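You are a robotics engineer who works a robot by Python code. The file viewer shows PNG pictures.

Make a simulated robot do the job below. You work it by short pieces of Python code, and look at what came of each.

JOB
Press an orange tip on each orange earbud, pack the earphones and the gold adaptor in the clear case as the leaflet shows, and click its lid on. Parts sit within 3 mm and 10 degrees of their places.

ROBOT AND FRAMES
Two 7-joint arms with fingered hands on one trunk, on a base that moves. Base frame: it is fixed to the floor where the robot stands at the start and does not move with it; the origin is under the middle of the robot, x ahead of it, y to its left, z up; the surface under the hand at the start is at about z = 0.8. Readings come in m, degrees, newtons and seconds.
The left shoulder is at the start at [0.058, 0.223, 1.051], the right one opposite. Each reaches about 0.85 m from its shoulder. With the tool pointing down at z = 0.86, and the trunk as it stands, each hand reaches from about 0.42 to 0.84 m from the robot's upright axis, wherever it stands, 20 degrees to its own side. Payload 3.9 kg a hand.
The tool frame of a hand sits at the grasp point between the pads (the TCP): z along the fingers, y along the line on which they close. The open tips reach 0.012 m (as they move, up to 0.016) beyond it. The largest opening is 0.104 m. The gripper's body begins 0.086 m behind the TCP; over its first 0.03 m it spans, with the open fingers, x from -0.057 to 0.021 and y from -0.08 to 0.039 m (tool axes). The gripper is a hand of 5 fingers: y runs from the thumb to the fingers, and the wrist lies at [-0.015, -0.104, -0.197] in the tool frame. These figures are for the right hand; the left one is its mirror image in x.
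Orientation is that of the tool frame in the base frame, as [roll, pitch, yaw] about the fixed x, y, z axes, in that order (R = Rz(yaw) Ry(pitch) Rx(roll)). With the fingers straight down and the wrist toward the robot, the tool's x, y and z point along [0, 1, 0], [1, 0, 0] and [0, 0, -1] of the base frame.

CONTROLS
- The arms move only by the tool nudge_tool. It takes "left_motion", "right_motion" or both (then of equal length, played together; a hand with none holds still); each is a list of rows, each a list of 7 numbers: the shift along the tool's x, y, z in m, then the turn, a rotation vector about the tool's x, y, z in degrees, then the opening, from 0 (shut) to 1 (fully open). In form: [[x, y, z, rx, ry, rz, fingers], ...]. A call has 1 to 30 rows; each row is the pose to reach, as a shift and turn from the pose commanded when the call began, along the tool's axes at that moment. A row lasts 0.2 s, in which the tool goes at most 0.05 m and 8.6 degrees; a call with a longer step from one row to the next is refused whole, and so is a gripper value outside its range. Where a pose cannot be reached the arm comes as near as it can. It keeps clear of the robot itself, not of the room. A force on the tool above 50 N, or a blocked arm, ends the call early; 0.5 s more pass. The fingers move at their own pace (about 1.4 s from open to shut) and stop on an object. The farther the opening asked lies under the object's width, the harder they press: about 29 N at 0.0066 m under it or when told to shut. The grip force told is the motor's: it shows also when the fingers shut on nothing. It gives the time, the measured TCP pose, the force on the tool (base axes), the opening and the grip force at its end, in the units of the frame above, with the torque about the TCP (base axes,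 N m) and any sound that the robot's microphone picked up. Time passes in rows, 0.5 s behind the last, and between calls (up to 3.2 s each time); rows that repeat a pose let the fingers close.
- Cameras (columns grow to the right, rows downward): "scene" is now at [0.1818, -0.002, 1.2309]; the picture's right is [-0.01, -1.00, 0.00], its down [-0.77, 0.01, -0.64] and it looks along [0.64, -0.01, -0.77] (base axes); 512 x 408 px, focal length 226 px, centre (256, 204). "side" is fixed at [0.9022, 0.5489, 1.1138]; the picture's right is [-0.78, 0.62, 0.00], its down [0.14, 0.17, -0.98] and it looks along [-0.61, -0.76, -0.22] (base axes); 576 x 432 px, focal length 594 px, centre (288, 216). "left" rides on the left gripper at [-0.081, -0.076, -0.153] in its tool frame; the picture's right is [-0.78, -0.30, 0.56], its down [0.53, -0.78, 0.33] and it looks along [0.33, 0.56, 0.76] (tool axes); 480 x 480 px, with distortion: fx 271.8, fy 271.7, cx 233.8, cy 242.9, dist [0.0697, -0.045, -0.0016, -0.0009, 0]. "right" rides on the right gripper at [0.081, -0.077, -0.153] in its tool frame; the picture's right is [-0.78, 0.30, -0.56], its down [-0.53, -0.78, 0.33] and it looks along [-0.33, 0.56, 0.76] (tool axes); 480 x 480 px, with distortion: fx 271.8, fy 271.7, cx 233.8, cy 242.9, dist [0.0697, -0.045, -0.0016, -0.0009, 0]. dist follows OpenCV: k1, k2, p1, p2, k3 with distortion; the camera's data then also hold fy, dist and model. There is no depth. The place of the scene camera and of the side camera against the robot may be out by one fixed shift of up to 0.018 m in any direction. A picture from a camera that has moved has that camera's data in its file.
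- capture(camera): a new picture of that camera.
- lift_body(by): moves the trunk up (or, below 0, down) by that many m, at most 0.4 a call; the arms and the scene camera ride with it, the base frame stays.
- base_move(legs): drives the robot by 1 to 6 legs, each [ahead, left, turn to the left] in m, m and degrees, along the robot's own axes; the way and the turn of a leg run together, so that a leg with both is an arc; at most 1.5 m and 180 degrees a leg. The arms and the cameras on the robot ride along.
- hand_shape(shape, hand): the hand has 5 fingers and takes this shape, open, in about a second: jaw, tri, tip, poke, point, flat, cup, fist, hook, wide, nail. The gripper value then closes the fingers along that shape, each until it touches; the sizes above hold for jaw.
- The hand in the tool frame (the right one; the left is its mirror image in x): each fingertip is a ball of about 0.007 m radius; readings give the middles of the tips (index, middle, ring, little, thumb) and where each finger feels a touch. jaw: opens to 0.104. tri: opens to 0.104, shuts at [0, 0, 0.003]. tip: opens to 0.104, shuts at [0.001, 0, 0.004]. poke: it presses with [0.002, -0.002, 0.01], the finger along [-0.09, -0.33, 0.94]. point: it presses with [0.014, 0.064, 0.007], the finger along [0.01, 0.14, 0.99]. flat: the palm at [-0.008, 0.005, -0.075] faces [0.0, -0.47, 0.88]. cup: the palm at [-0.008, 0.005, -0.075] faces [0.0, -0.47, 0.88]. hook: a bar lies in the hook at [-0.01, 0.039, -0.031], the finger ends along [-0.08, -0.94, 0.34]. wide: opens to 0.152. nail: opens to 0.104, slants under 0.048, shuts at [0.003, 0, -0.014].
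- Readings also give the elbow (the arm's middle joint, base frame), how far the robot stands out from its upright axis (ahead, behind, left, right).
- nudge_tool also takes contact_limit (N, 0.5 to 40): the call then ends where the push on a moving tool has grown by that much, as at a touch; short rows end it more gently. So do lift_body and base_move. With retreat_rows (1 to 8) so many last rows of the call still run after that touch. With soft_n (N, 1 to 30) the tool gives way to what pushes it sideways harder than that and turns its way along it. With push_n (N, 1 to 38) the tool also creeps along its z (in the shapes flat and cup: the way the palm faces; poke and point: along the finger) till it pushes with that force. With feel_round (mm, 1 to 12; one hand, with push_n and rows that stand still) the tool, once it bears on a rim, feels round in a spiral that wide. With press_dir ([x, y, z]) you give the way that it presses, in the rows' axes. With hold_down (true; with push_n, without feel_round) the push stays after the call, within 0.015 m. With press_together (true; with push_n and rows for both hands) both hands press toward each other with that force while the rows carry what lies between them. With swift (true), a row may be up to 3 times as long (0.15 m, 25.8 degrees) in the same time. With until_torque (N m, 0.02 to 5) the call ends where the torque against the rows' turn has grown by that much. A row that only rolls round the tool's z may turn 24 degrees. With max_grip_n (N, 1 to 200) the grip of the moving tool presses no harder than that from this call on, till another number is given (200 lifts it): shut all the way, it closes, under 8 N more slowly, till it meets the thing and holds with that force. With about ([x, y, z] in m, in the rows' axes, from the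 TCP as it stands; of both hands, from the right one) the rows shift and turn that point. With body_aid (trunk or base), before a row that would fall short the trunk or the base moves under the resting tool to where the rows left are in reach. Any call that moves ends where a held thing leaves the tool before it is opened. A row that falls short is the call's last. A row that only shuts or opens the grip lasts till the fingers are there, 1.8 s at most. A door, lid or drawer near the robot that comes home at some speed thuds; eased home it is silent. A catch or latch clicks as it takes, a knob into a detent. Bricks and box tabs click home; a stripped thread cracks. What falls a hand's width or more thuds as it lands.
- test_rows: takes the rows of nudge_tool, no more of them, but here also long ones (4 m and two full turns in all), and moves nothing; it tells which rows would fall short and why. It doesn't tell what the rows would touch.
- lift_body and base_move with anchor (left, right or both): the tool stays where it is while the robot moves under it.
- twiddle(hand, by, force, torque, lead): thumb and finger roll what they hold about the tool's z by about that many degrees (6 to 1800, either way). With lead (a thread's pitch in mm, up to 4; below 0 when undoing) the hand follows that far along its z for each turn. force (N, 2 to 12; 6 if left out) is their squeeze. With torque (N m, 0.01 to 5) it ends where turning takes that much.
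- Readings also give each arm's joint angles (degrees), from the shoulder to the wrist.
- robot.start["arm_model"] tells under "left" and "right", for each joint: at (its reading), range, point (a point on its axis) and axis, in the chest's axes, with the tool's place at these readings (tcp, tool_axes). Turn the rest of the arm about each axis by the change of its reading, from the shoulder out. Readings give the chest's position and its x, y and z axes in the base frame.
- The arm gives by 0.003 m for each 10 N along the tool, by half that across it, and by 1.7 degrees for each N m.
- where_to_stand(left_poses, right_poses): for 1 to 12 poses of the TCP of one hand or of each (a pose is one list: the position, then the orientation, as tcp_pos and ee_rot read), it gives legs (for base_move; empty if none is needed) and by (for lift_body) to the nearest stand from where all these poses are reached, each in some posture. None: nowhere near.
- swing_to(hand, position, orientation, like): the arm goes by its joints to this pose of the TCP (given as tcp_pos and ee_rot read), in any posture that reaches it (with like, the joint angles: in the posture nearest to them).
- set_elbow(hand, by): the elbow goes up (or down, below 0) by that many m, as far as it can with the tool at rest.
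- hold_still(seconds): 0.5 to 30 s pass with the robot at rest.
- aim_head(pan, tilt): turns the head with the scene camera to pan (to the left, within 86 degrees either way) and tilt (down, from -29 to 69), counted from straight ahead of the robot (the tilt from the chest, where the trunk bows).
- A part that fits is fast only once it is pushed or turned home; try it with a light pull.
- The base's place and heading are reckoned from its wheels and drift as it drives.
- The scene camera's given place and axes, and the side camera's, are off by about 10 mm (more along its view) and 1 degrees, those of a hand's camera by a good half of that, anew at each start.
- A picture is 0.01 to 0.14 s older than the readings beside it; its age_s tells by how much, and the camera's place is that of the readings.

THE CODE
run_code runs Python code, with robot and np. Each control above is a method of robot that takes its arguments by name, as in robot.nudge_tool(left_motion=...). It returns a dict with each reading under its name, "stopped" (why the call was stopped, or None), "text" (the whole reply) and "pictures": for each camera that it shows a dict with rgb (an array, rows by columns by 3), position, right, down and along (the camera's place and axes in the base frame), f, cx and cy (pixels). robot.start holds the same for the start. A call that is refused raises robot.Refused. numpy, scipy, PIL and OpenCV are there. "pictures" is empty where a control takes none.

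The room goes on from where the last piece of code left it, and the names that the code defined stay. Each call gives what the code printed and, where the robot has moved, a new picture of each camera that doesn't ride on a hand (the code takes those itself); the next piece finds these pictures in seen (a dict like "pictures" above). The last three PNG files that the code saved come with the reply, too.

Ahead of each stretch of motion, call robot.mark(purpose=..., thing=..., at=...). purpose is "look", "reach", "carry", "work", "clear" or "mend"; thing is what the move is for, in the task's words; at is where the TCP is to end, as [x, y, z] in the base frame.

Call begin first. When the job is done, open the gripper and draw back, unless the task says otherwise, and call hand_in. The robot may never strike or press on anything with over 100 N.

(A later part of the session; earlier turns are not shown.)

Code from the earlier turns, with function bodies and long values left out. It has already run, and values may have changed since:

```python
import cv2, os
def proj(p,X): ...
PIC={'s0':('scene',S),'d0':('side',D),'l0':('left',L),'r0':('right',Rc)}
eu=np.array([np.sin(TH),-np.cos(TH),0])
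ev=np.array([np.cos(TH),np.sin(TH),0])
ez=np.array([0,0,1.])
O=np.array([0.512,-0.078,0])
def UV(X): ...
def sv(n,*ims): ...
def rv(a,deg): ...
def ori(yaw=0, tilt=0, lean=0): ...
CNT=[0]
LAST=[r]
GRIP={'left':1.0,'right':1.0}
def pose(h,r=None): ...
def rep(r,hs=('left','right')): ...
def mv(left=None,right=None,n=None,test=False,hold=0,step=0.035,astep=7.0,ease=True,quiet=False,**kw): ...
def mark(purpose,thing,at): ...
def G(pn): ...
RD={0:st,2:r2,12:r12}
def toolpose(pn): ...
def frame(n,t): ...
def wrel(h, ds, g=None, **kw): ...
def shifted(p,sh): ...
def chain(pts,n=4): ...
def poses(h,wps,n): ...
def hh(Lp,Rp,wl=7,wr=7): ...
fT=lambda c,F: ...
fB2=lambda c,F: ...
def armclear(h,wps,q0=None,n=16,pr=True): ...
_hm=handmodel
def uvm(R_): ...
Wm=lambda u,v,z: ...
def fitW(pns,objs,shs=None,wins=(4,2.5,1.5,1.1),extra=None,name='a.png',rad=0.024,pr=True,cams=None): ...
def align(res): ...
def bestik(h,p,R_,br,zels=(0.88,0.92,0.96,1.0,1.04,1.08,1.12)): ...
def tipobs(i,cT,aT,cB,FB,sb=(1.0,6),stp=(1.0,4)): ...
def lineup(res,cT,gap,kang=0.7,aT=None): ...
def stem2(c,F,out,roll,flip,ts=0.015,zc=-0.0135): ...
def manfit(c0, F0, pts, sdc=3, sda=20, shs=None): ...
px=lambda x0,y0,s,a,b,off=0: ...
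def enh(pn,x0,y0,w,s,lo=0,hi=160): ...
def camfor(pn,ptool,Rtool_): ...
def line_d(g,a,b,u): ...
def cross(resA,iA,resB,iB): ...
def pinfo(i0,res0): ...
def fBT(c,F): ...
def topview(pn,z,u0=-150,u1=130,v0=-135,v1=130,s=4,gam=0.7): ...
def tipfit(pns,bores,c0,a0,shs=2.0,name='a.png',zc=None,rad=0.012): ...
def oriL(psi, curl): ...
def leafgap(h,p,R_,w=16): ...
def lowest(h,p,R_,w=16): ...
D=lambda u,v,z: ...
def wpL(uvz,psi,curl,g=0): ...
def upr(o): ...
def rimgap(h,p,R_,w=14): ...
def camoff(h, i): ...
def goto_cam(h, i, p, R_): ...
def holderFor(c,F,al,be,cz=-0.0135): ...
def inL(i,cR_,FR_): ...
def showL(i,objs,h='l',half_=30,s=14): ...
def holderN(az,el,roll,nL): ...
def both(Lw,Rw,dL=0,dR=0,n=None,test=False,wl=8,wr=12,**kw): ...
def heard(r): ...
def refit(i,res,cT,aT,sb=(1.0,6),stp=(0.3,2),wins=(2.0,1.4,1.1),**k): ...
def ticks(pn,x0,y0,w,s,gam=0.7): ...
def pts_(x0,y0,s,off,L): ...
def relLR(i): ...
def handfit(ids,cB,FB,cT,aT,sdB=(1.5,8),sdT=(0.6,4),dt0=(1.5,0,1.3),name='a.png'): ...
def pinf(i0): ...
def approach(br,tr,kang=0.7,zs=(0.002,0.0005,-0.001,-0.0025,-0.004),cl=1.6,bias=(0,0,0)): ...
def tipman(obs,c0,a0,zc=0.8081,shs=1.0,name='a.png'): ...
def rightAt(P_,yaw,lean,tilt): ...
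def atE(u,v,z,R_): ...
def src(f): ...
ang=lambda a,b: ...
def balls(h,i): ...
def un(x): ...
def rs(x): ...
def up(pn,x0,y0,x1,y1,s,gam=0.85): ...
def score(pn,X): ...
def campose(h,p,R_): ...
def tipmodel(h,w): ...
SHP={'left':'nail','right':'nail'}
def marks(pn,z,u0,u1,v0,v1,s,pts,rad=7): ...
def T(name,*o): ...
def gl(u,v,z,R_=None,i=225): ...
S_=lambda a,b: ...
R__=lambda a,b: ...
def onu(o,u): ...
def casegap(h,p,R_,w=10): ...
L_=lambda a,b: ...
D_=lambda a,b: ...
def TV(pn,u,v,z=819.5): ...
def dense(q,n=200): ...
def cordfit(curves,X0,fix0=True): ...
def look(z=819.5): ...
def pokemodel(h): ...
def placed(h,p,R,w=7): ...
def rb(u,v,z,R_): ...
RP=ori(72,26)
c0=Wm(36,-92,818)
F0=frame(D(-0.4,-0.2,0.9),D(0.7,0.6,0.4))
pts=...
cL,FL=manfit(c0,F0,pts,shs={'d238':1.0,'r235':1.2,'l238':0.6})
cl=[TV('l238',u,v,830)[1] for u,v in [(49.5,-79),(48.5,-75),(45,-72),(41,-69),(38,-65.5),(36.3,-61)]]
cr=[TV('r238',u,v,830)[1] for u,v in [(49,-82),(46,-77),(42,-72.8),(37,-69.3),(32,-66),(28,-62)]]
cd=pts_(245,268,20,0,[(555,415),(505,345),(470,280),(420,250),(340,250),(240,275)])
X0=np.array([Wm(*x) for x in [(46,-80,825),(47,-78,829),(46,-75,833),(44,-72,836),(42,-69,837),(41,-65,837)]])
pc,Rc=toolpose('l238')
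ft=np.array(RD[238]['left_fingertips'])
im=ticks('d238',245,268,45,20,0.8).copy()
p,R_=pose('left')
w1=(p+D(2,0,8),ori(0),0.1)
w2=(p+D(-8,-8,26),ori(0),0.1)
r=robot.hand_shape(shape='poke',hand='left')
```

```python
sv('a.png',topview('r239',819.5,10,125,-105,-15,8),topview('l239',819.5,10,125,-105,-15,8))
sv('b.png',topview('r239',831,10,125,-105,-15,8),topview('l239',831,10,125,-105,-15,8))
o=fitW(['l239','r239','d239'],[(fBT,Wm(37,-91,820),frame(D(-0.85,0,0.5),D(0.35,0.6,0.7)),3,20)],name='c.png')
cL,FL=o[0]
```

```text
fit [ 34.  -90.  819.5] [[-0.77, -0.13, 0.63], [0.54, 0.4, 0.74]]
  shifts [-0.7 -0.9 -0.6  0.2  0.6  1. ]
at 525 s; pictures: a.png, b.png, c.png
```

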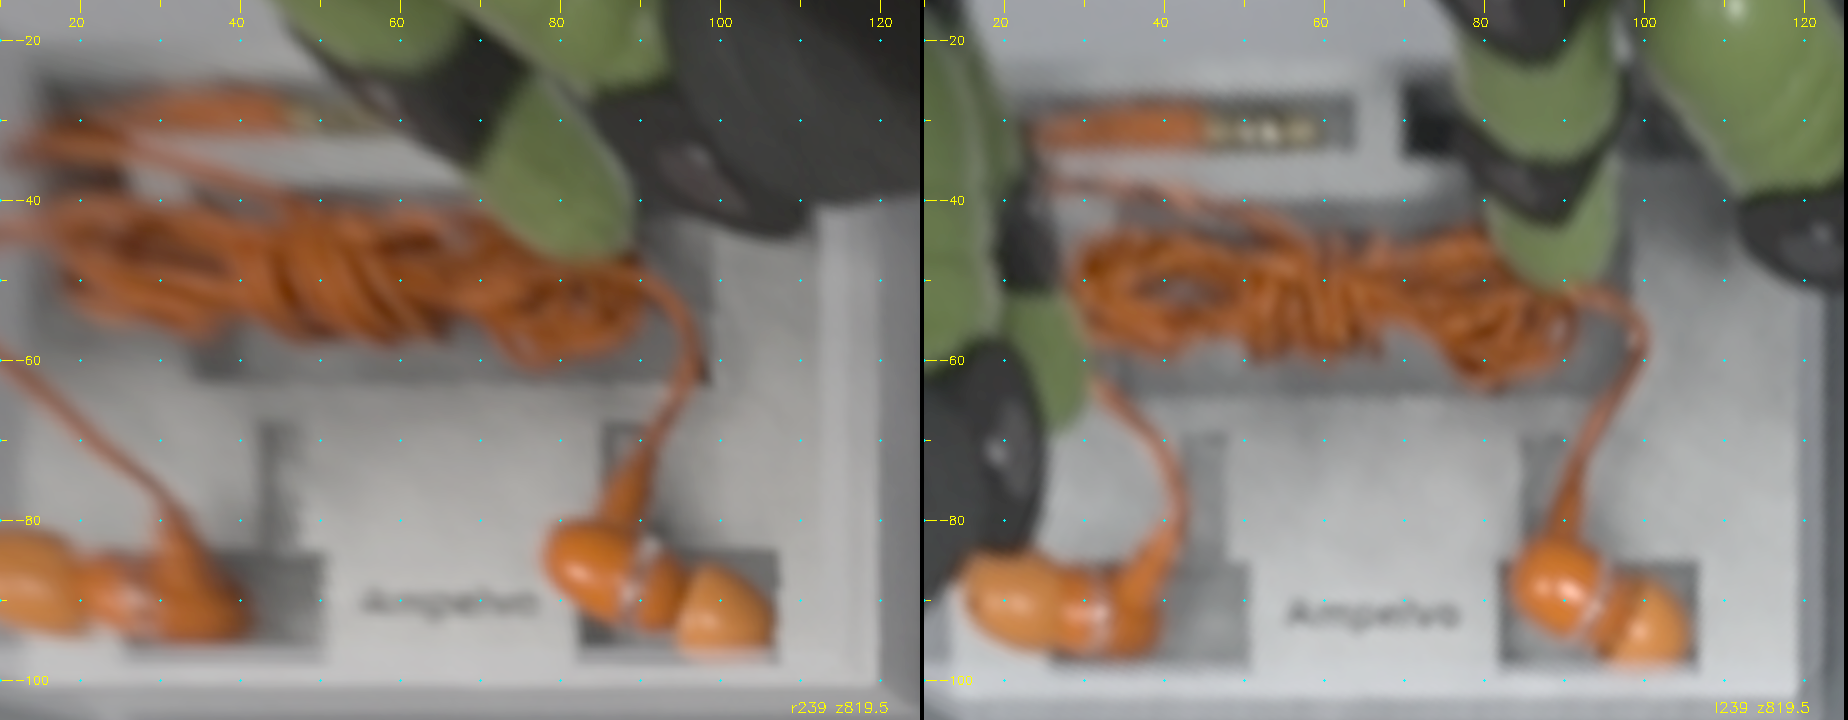

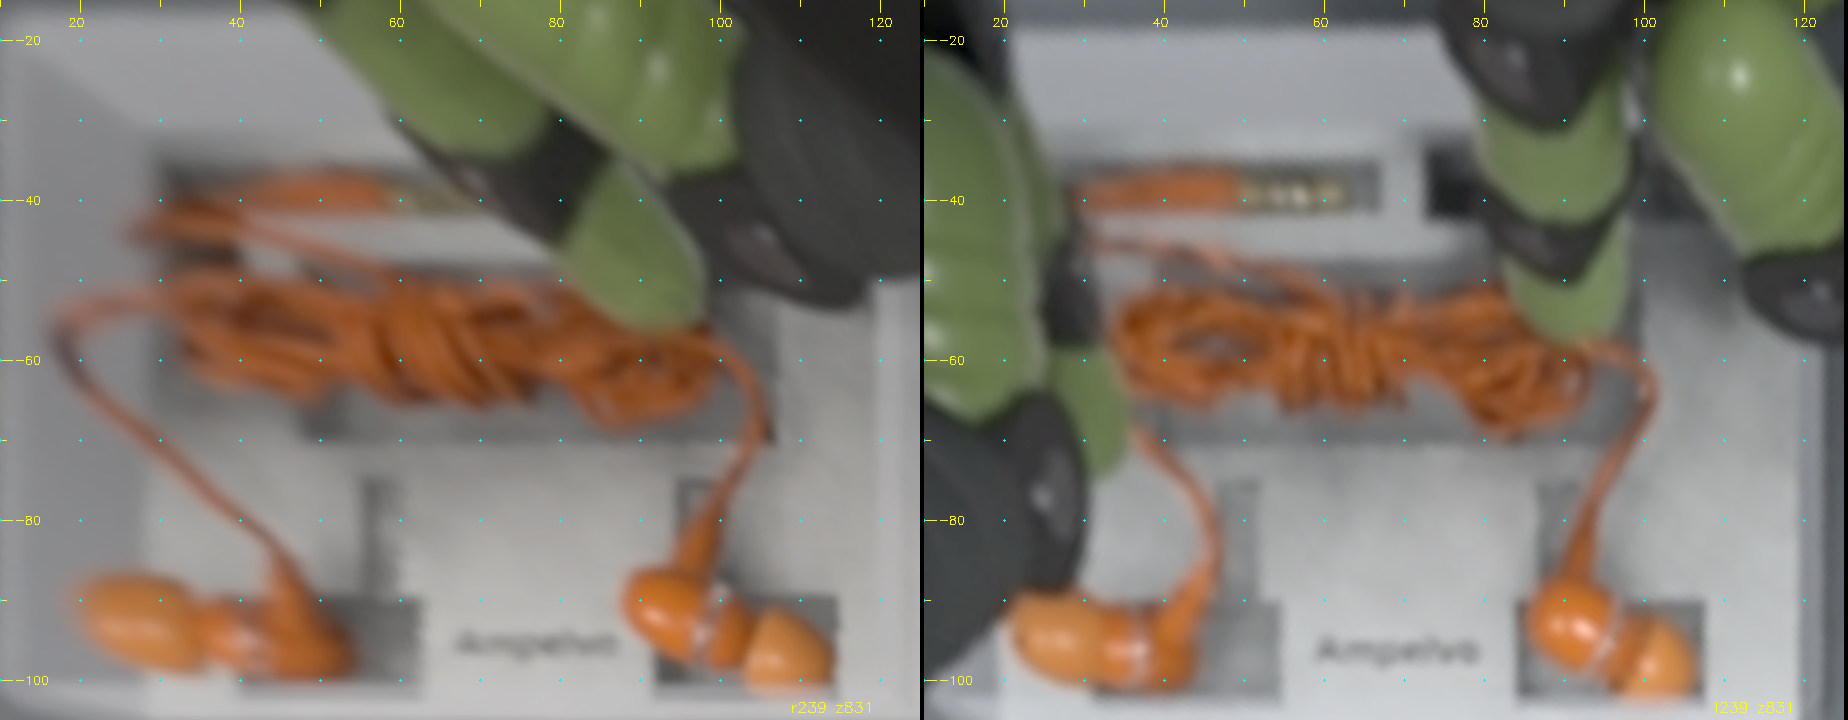

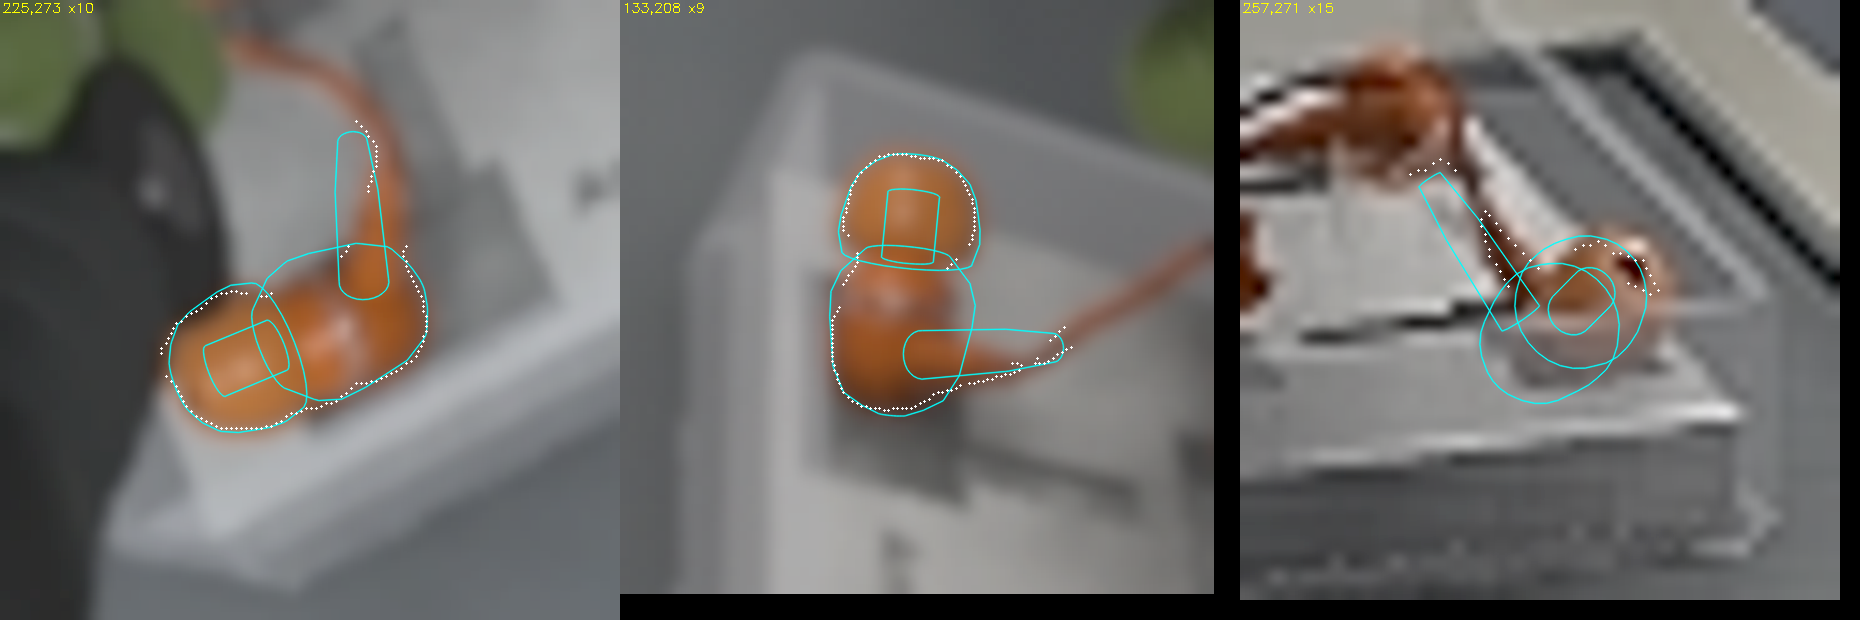

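```python
def pokemodel(h):
    G_=_hm(h,7); sg=-1 if h=='left' else 1
    f=lambda v:np.array(v,float)/1000*[sg,1,1,1]
    G_['index']=f(chain([(2.4,0.8,3.2,7),(3,6,-12,8),(4,15,-35,9),(6,29,-80,11)]))
    G_['thumb']=f(chain([(6,-3,-41,8),(7,-20,-29,10),(6,-44,-42,12),(5,-45,-85,18)]))
    return G_
BR=np.array([2.4,0.9,3.2])/1000; BL=np.array([-2.4,0.9,3.2])/1000
def rb(u,v,z,R_): return (Wm(u,v,z)-R_@BR,R_,1.0)
def lb(u,v,z,R_): return (Wm(u,v,z)-R_@BL,R_,1.0)
Rr=rb(63,-51,836,RP)
print('now',hh(pose('left'),rb(57,-55,848,RP)[:2]),hh(pose('left'),rb(57,-55,836,RP)[:2]))
for yaw in (0,-20,-40,20):
  for tilt in (0,-12,-24):
    R_=ori(yaw,tilt); o_=[]
    for t_ in ((23,-91,838),(33,-91,832),(45,-72,829),(32,-58,836),(45,-90,832)):
        w=lb(*t_,R_); o_.append((float(hh(w[:2],Rr[:2])[0][0]),casegap('left',w[0],R_)[0]))
    g=armclear('left',[lb(30,-91,850,R_),lb(45,-72,829,R_)],pr=False)
    print(yaw,tilt,o_,int(g[0]),int(g[1]))
```

```text
now [(np.float64(4.0), 'Lpalm-Rpalm'), (np.float64(4.1), 'Lindex-Rindex'), (np.float64(5.6), 'Lindex-Rpalm')] [(np.float64(7.0), 'Lindex-Rindex'), (np.float64(7.5), 'Lindex-Rpalm'), (np.float64(10.5), 'Lpalm-Rpalm')]
0 0 [(25.7, 1.6), (16.3, 2.6), (-2.6, 18.8), (3.3, 9.5), (6.2, 3.6)] 158 23
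0 -12 [(38.8, 1.6), (31.1, 2.6), (10.7, 17.3), (11.9, 9.5), (20.7, 3.6)] 143 23
0 -24 [(42.7, 1.6), (35.5, 2.6), (13.4, 11.7), (17.9, 8.8), (26.5, 3.6)] 131 21
-20 0 [(20.1, 1.5), (11.7, 2.6), (-8.3, 18.7), (0.6, 9.5), (2.4, 3.6)] 161 23
-20 -12 [(26.0, 1.5), (20.4, 2.6), (4.9, 17.4), (8.1, 9.5), (11.3, 3.6)] 145 24
-20 -24 [(32.4, 1.5), (26.3, 2.6), (11.3, 12.8), (16.8, 9.2), (17.7, 3.6)] 128 23
-40 0 [(13.1, 1.5), (3.1, 2.6), (-12.1, 19.4), (-5.3, 9.4), (-8.3, 3.6)] 161 24
-40 -12 [(17.5, 1.5), (10.7, 2.6), (-3.5, 16.8), (-1.6, 9.4), (-1.2, 3.6)] 144 24
-40 -24 [(23.0, 1.5), (17.8, 2.6), (0.6, 11.8), (5.3, 9.4), (6.7, 3.6)] 121 23
20 0 [(22.2, 1.6), (10.9, 2.6), (4.7, 19.7), (8.5, 9.5), (2.7, 3.6)] 155 10
20 -12 [(42.5, 1.6), (34.6, 2.6), (12.9, 16.7), (17.5, 9.2), (25.0, 3.6)] 138 18
20 -24 [(42.7, 1.6), (36.0, 2.6), (14.0, 10.4), (17.8, 8.2), (27.9, 3.6)] 126 23
at 525 s; pictures: none, as the robot has not moved
```

```python
RL=ori(0,-18)
p,R_=pose('right')
Rw=[(p+D(1,0,12),RP,1.0),rb(75,-54,850,RP),rb(57,-55,846,RP)]
Lw=[lb(22,-91,850,RL)]
both(Lw,Rw,n=7,test=True)
mark('mend','earphones',Rw[-1][0])
r=both(Lw,Rw,n=7)
look(825)
def balls():
    for h in ('left','right'):
        b=np.array(LAST[0][h+'_fingertips'][0]); p,R_=pose(h); pc,Rc=toolpose(h[0]+str(CNT[0])); print(h,'ball',(UV(p+R_@b)*1000).round(1),'cam',(UV(pc+Rc@b)*1000).round(1),'F uvz',np.round([np.array(LAST[0][h+'_wrist_force'])@e for e in (eu,ev,ez)],1))
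balls()
```

```text
7 hands [40, 43, 41, 40, 38, 36, 35] Lcurl-Rcurl
env [-1, 5, 7, 9, 8, 7, 5]
every row is in reach
stopped: None | clock 526.6 | {"left joints allow a turn about the tool's z of": [230.0, -100.0], "right joints allow a turn about the tool's z of": [0.0, 0.0], 'stops so far': 1}
left uvz [ 19.097 -91.56  851.5  ] rot [179.8, 17.8, 69.5] F [0.1, 0.0, 0.3] T [0.02, 0.02, 0.0] w 0.0002 gf 0.1 idx [-0.0017, -0.0011, 0.003] th [-0.0054, -0.0035, -0.0409] q [85.3, 24.8, -79.1, 122.3, 49.1, -75.9, 82.0]
right uvz [ 61.889 -54.866 848.3  ] rot [154.8, -7.3, 143.5] F [-0.6, -0.6, 0.7] T [0.01, 0.02, -0.02] w 0.0 gf 0.1 idx [0.0034, -0.0003, 0.0022] th [0.0054, -0.0029, -0.0411] q [71.0, 68.8, -72.7, 127.6, 76.3, -26.3, 8.3]
snap 240
cam TCP [ 18.383 -92.604 852.106]
left ball [ 21.6 -92.6 849.2] cam [ 20.9 -93.7 849.8] F uvz [-0.   0.1  0.3]
right ball [ 60.3 -58.2 846.6] cam [ 58.7 -57.1 847.7] F uvz [ 0.8 -0.3  0.7]
at 527 s; pictures: scene, side, a.png, b.png
```

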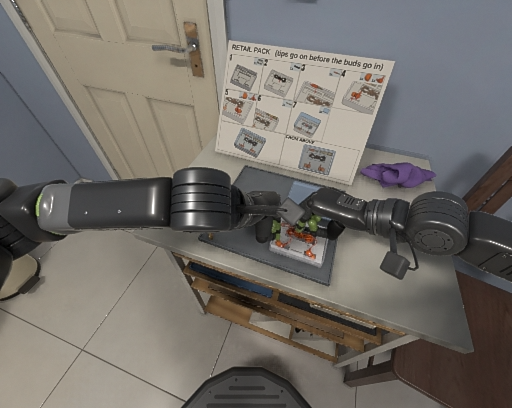

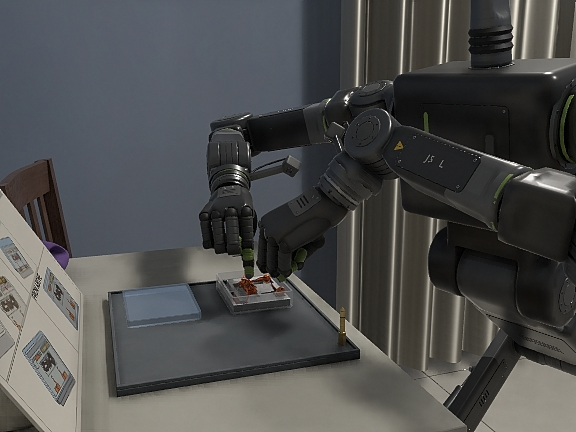

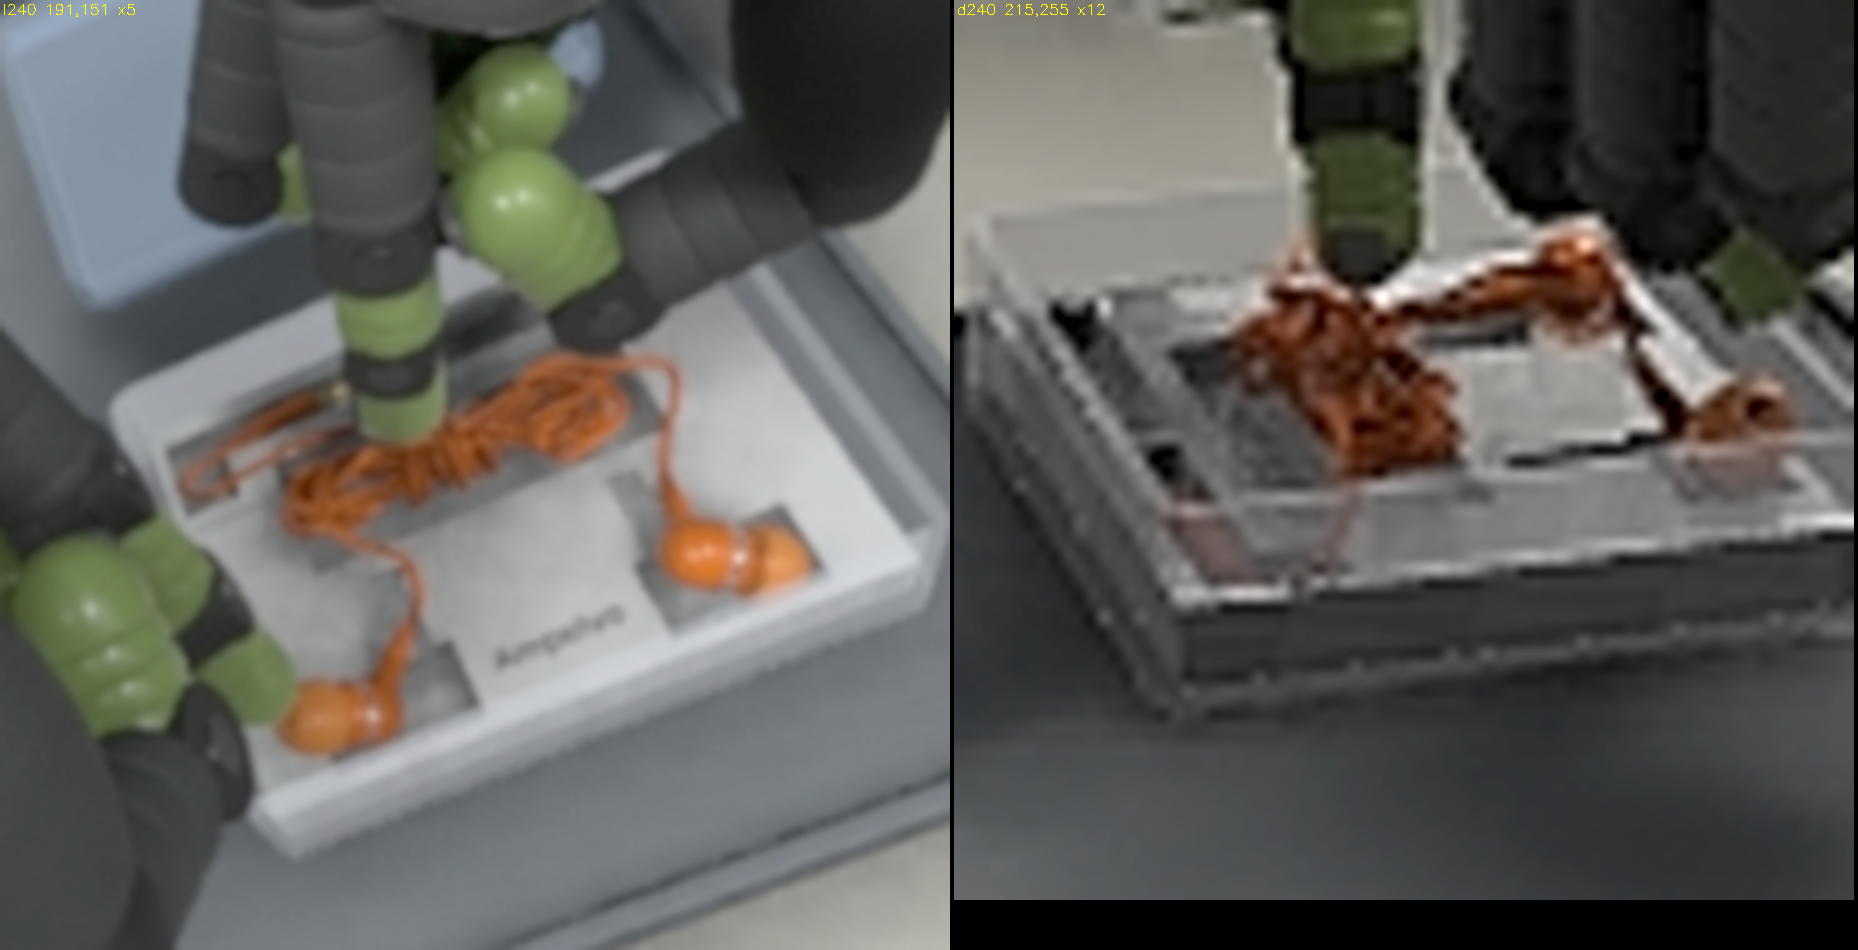

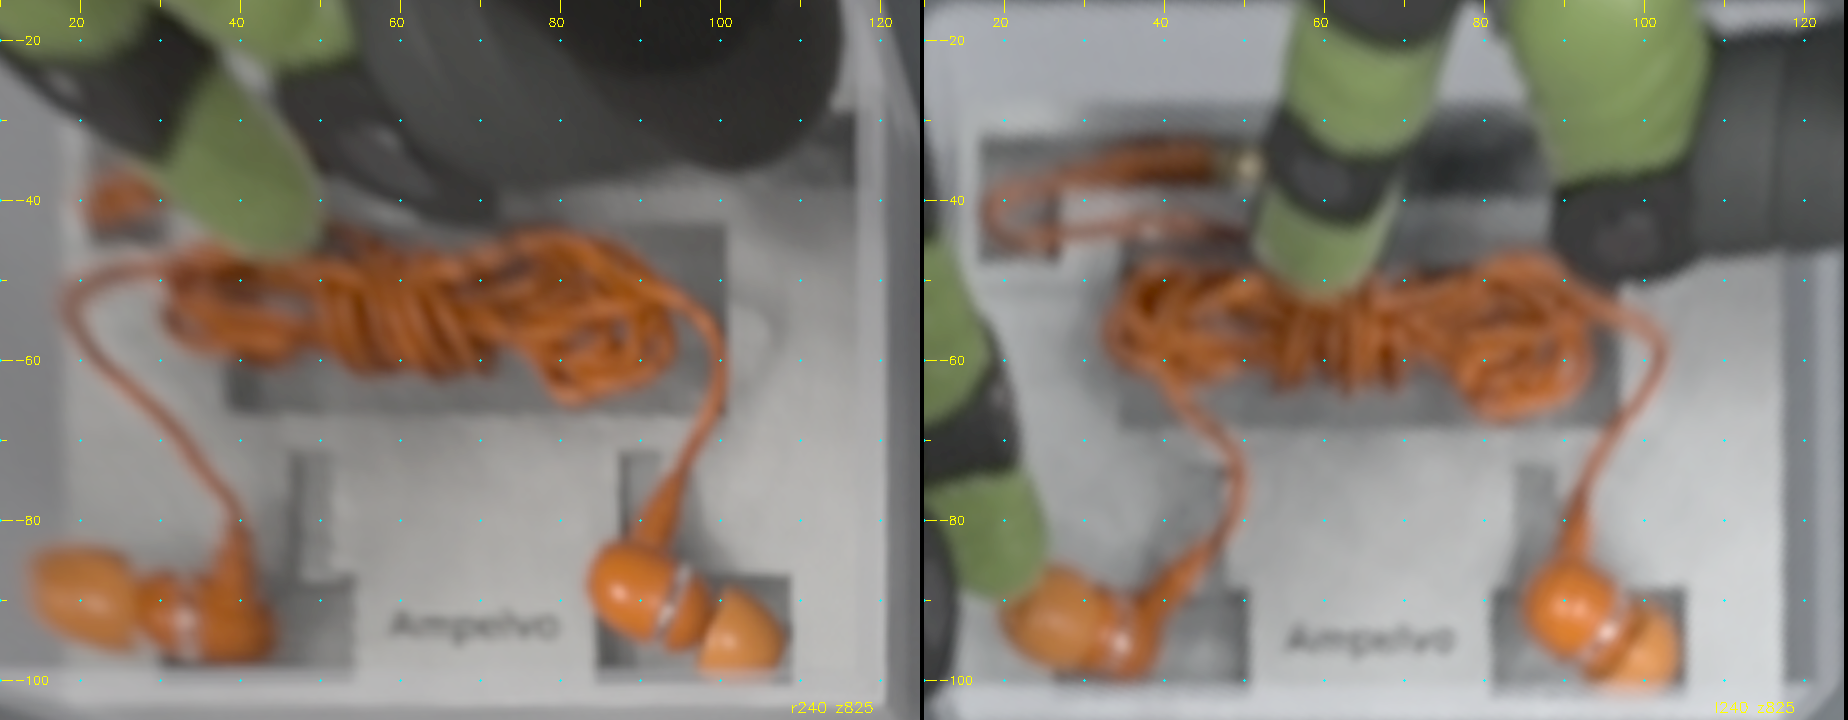

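```python
p,R_=pose('right'); dn=(R_.T@np.array([0,0,-1.])).tolist()
ds=[D(0,1,-3),D(0,2,-6),D(0,2,-6),D(0,2,-6),D(0,2,-6),D(1.2,2.7,-6),D(2.6,3.5,-6),D(4,4.3,-6),D(5.5,5,-6),D(5.5,5,-6),D(5.5,5,-6)]
mark('mend','earphones',p+D(5.5,5,-11))
r=wrel('right',ds,push_n=2,hold_down=True,press_dir=dn); heard(r)
look(825); balls()
```

```text
stopped: None | clock 529.2 | {'left_mean force': [0.38, 0.17, -0.05], 'right_mean force': [-0.02, 0.09, -0.13], 'right_still pressing with': 2, "right joints allow a turn about the tool's z of": [0.0, 0.0], 'stops so far': 1}
right uvz [ 66.541 -47.656 836.7  ] rot [154.9, -7.4, 143.5] F [1.0, 0.7, -0.2] T [-0.02, 0.0, 0.03] w 0.0 gf 0.0 idx [0.002, -0.0003, 0.0032] th [0.0054, -0.0029, -0.0411] q [69.7, 69.4, -73.5, 126.1, 78.6, -24.4, 4.2]
snap 241
cam TCP [ 18.489 -92.548 852.015]
left ball [ 21.7 -92.6 849. ] cam [ 21.  -93.6 849.7] F uvz [ 0.3  0.4 -0.1]
right ball [ 64.8 -49.6 834. ] cam [ 64.9 -50.9 833.2] F uvz [-1.   0.7 -0.2]
at 529 s; pictures: scene, side, a.png, b.png
```

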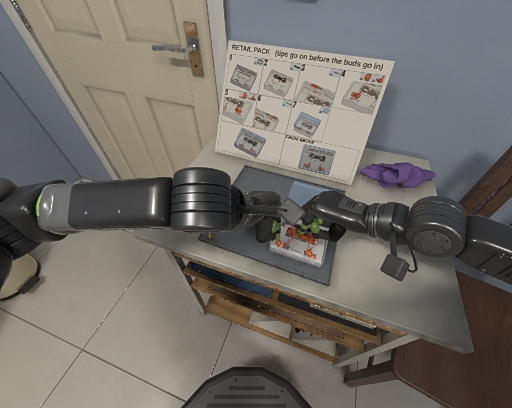

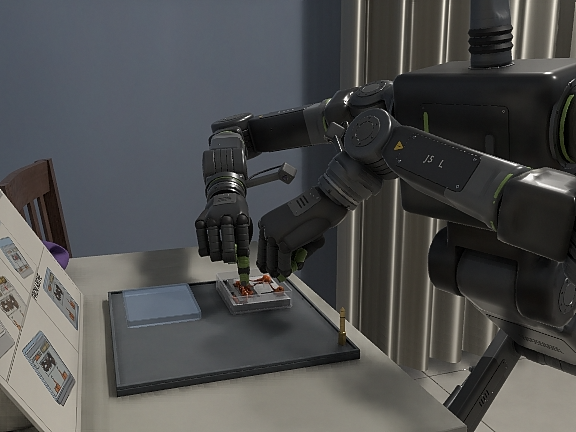

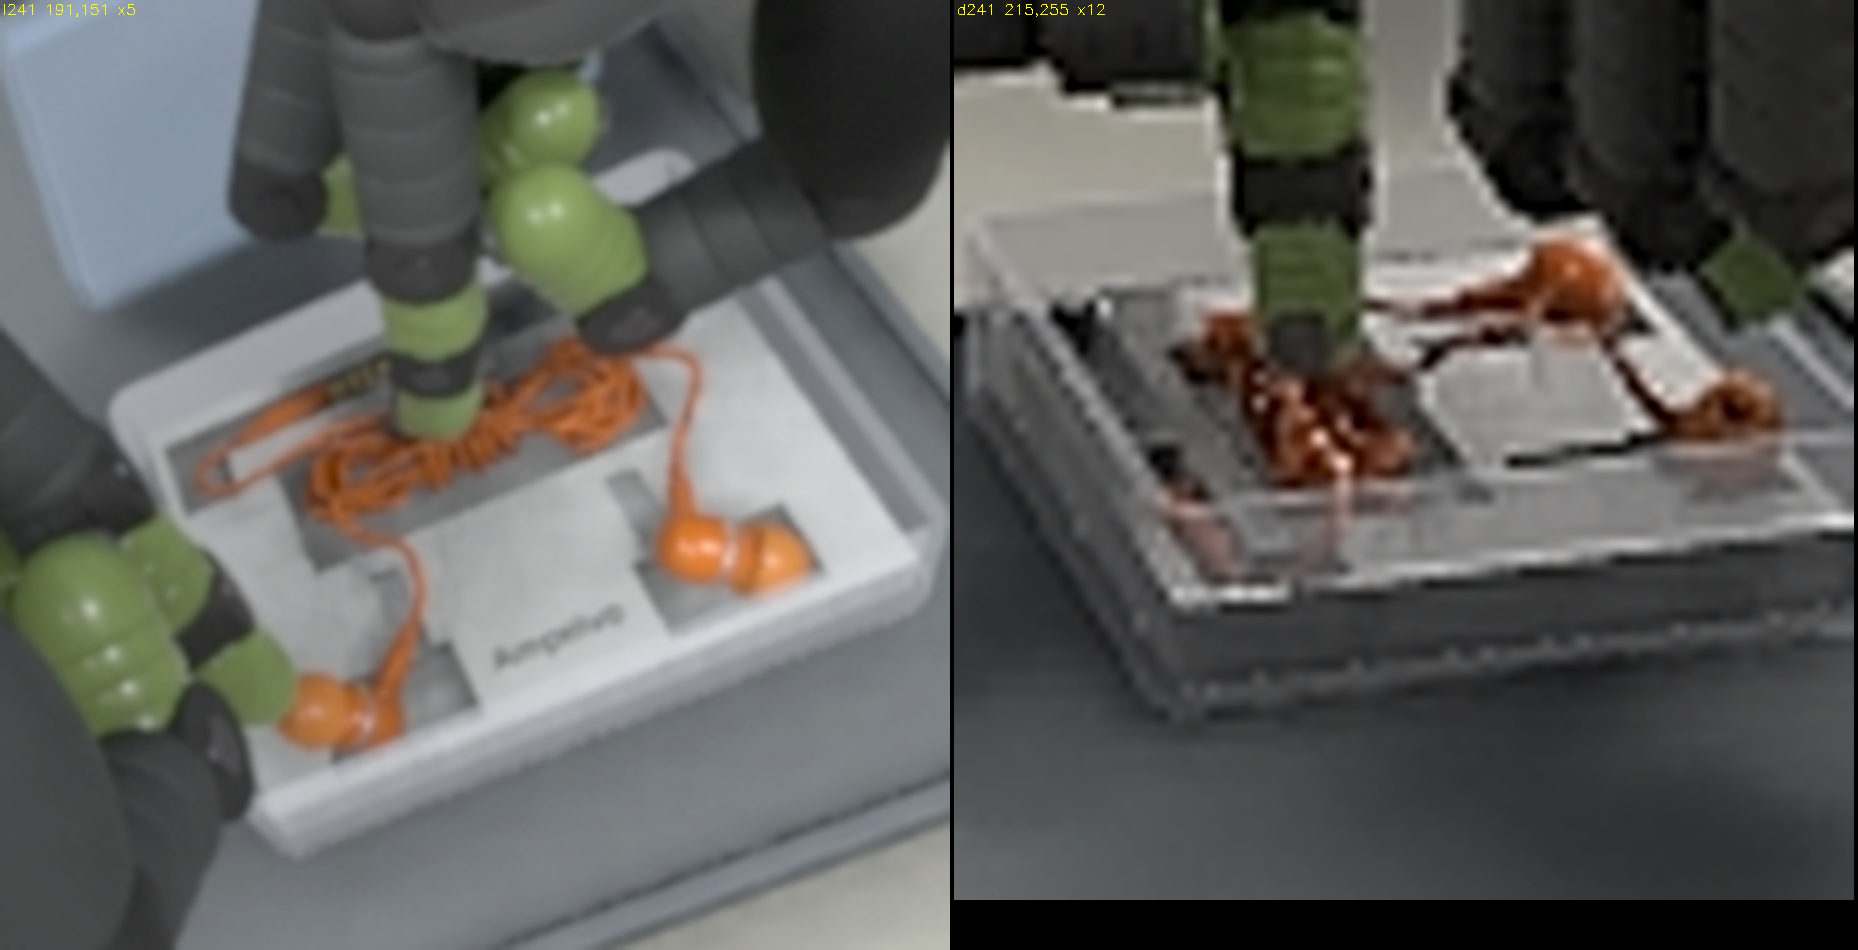

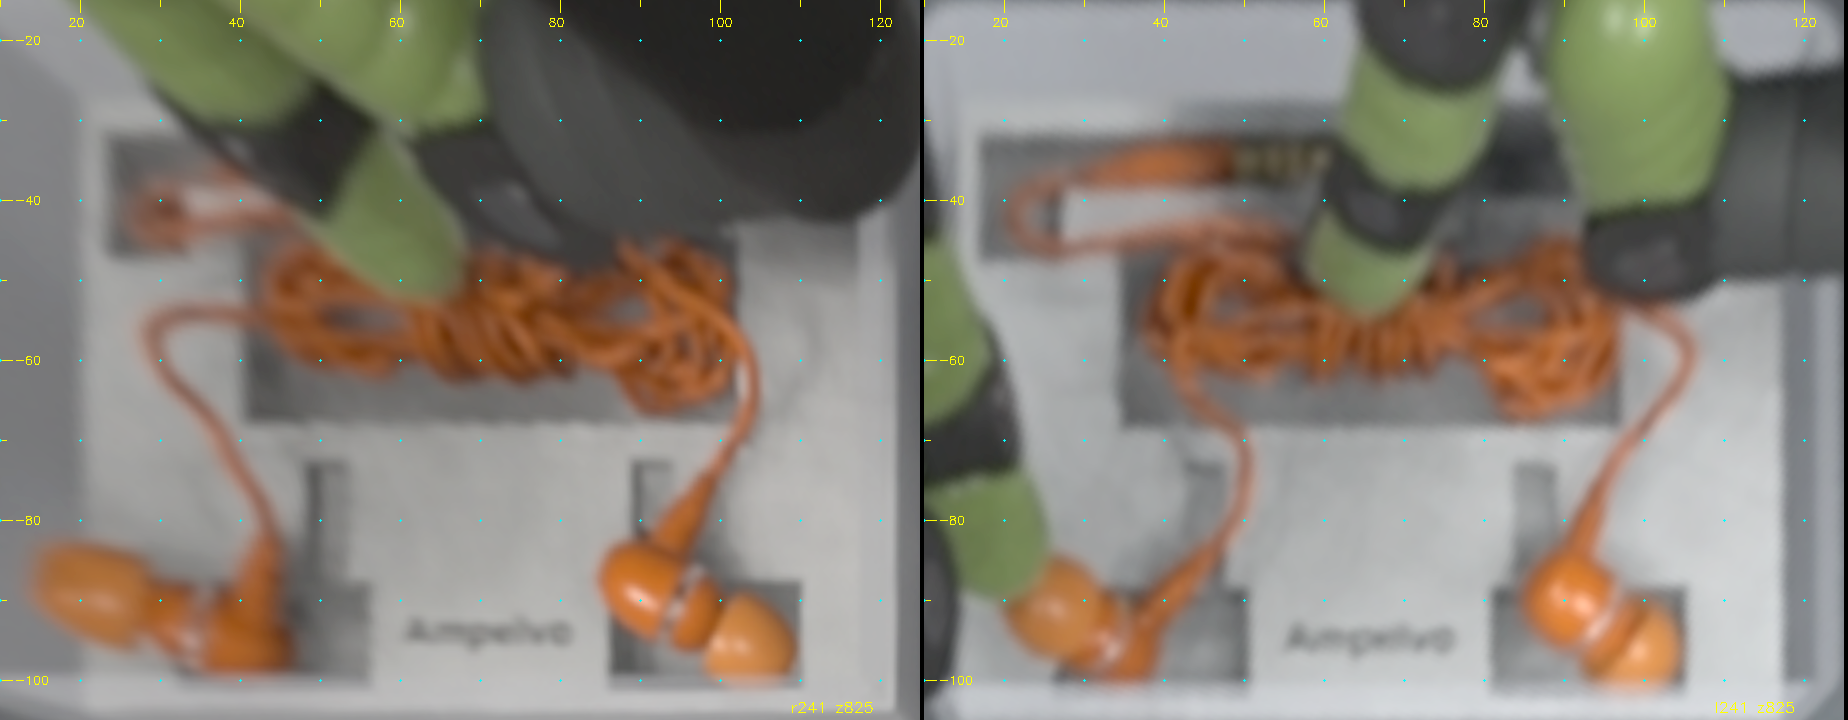

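```python
POLY=[[(44.6,-67.7),(44.6,-83.5),(28.2,-83.5),(28.2,-97.3),(53.2,-97.3),(53.2,-83.5),(50.3,-83.5),(50.3,-67.7)],
      [(86.8,-67.7),(86.8,-83.5),(84.2,-83.5),(84.2,-97.3),(109.2,-97.3),(109.2,-83.5),(92.5,-83.5),(92.5,-67.7)],
      [(36.6,-38.2),(36.6,-62.9),(101,-62.9),(101,-38.2)],[(72,-23.6),(72,-33.8),(119.3,-33.8),(119.3,-23.6)],[(18.7,-25.3),(18.7,-32.4),(66.3,-32.4),(66.3,-25.3)]]
EP=[];EN=[]
for Q in POLY:
    Q=np.array(Q)
    for a,b in zip(Q,np.roll(Q,-1,0)):
        L=np.linalg.norm(b-a); t=(b-a)/L; nn=np.array([t[1],-t[0]])
        for s_ in np.arange(0.8,L-0.7,0.7): EP.append(a+t*s_); EN.append(nn)
EP=np.array(EP); EN=np.array(EN); CC=np.array([68.8,-60.6])
from scipy.ndimage import map_coordinates, gaussian_filter
from scipy.optimize import minimize
CF={}
def casefit(pn,x0=(-2,0,0),pr=True):
    g=G(pn); im=PIC[pn][1]['rgb'].astype(float); gr=gaussian_filter(im.mean(2),0.5); sat=im.max(2)-im.min(2); bad=gaussian_filter(((sat>22)|(gr<55)).astype(float),1.0)
    def W3(Q,x):
        c,s=np.cos(np.radians(x[2])),np.sin(np.radians(x[2])); Q=(Q-CC)@np.array([[c,s],[-s,c]])+CC+x[:2]
        X=O+Q[:,:1]/1000*eu+Q[:,1:]/1000*ev; X[:,2]=0.8195; return proj(g,X)
    def sc(x):
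        x=np.array(x); a=W3(EP+0.7*EN,x); b=W3(EP-0.7*EN,x)
        f=lambda I,q:map_coordinates(I,[q[:,1],q[:,0]],order=1,mode='nearest')
        w=np.clip(1-4*np.maximum(f(bad,a),f(bad,b)),0,1)
        return -(w*np.tanh((f(gr,a)-f(gr,b))/35)).sum()
    best=min([(sc((x0[0]+a,x0[1]+b,x0[2])),(x0[0]+a,x0[1]+b,x0[2])) for a in np.arange(-5,5.1,0.7) for b in np.arange(-5,5.1,0.7)])
    z=minimize(sc,best[1],method='Nelder-Mead',options=dict(xatol=0.02,fatol=0.02,initial_simplex=np.array(best[1])+np.vstack([np.zeros(3),np.eye(3)*0.4])))
    CF[pn]=z.x
    if pr: print(pn,'case du,dv,turn',z.x.round(2),'score',round(-z.fun))
    return z.x
def toCase(pn,X):   # world point as that picture places it -> the case's nominal frame
    x=CF[pn]; Cw=Wm(*CC,0); return (np.array(X)-Cw-D(x[0],x[1],0))@rv(ez,x[2])+Cw
def GC(pn):
    g=dict(G(pn))
    if pn not in CF: return g
    Rz_=rv(ez,-CF[pn][2]); g['position']=toCase(pn,g['position'])
    for k in ('right','down','along'): g[k]=Rz_@np.array(g[k])
    return g
def tvc(pn,z,u0=10,u1=125,v0=-105,v1=-15,s=8,poly=True):
    global G
    G_=G; g=GC(pn); G=lambda k:g
    try: im=topview(pn,z,u0,u1,v0,v1,s)
    finally: G=G_
    if poly:
        for Q in POLY:
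            X=np.array([Wm(u,v,819.5) for u,v in Q]); c=g['position']; X=c+(X-c)*((z/1000-c[2])/(X[:,2]-c[2]))[:,None]; U=UV(X)*1000
            cv2.polylines(im,[np.round(np.c_[(U[:,0]-u0)*s,(v1-U[:,1])*s]).astype(np.int32)],True,(0,255,0),1)
    return im
for k in ('l232','l235','l237','l239','r239','l240','r240','l241','r241'): casefit(k)
sv('a.png',tvc('r241',819.5),tvc('l241',819.5))
```

```text
l232 case du,dv,turn [-0.32 -1.13 -0.15] score 313
l235 case du,dv,turn [-0.26 -0.04  0.15] score 206
l237 case du,dv,turn [-1.51 -0.47 -0.08] score 112
l239 case du,dv,turn [-2.5  -1.74  0.52] score 152
r239 case du,dv,turn [-2.34 -0.55  0.01] score 112
l240 case du,dv,turn [-2.54 -2.46  0.42] score 141
r240 case du,dv,turn [-2.76 -0.56 -0.19] score 131
l241 case du,dv,turn [-2.5  -2.42  0.08] score 171
r241 case du,dv,turn [-2.22 -1.8   0.49] score 148
at 529 s; pictures: a.png
```

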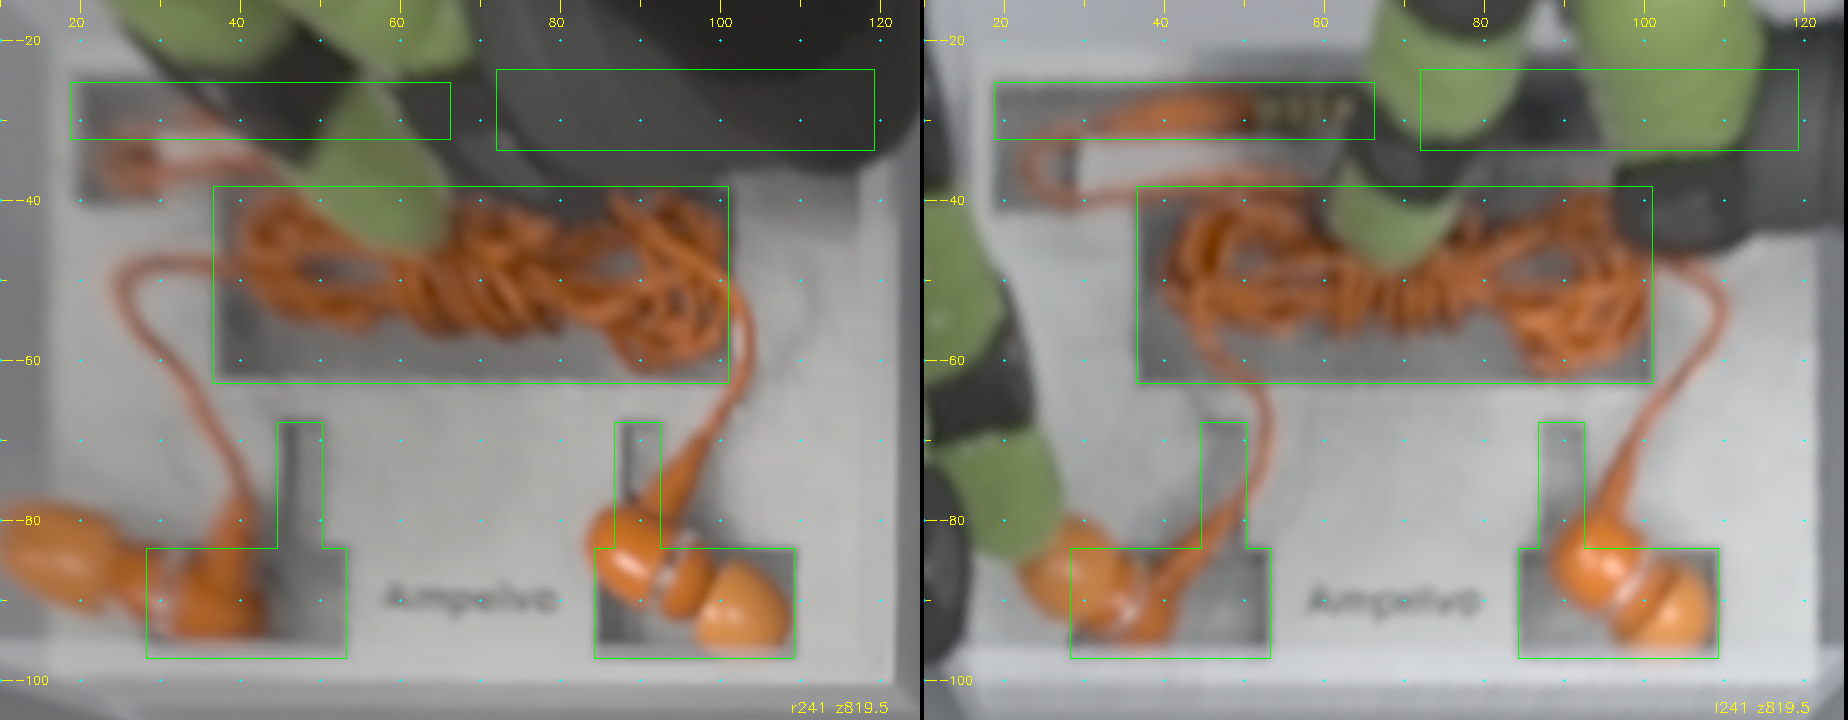

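```python
def camsC(i,side=True):
    out=[GC('l%d'%i),GC('r%d'%i)]
    if side:
        CF['d%d'%i]=(CF['l%d'%i]+CF['r%d'%i])/2; out.append(shifted(GC('d%d'%i),(-0.3,-0.2)))
    return out
def ballsC(i=None):
    i=i or CNT[0]; out={}
    for h in ('left','right'):
        pn=h[0]+str(i)
        if pn not in CF: continue
        b=np.array(RD[i][h+'_fingertips'][0]); pc,Rc=toolpose(pn); out[h]=UV(toCase(pn,pc+Rc@b))*1000; print(h,'ball in case',out[h].round(1))
    return out
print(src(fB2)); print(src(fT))
cams=camsC(241)
o=fitW(['l241','r241','d241'],[(fBT,Wm(37,-92,819),frame(D(-0.75,0.05,0.65),D(0.55,0.6,0.6)),3,20)],cams=cams,shs=[0.4,0.4,1.0],name='a.png'); cL,FL=o[0]
o=fitW(['l241','r241','d241'],[(fBT,Wm(92,-88,825),frame(D(0.85,-0.3,-0.4),D(0.4,0.9,0.0)),3,20)],cams=cams,shs=[0.4,0.4,1.0],name='b.png'); cR,FR=o[0]
ballsC()
def bp(c,F):
    for s_,t_ in ((17.3,0),(12,0),(0,0),(-5.3,0),(0,18.5)): print('  ',s_,t_,(UV(c+(s_*F[:,0]+t_*F[:,1])/1000)*1000).round(1))
bp(cL,FL); bp(cR,FR)
```

```text
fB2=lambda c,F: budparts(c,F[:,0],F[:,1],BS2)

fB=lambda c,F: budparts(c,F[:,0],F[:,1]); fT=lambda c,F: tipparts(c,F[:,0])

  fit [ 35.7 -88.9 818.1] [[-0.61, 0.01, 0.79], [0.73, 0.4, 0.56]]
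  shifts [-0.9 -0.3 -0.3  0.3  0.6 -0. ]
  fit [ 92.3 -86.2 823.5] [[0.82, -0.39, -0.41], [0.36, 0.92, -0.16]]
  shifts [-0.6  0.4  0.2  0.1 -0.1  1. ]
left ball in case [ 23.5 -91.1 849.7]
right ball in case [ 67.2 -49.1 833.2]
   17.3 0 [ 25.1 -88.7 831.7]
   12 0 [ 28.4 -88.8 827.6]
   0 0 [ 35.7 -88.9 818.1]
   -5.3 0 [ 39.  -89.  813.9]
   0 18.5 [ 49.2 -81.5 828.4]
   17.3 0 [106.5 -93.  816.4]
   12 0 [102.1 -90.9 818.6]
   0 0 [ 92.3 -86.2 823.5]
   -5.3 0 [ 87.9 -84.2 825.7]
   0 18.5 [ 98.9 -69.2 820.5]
at 529 s; pictures: a.png, b.png
```

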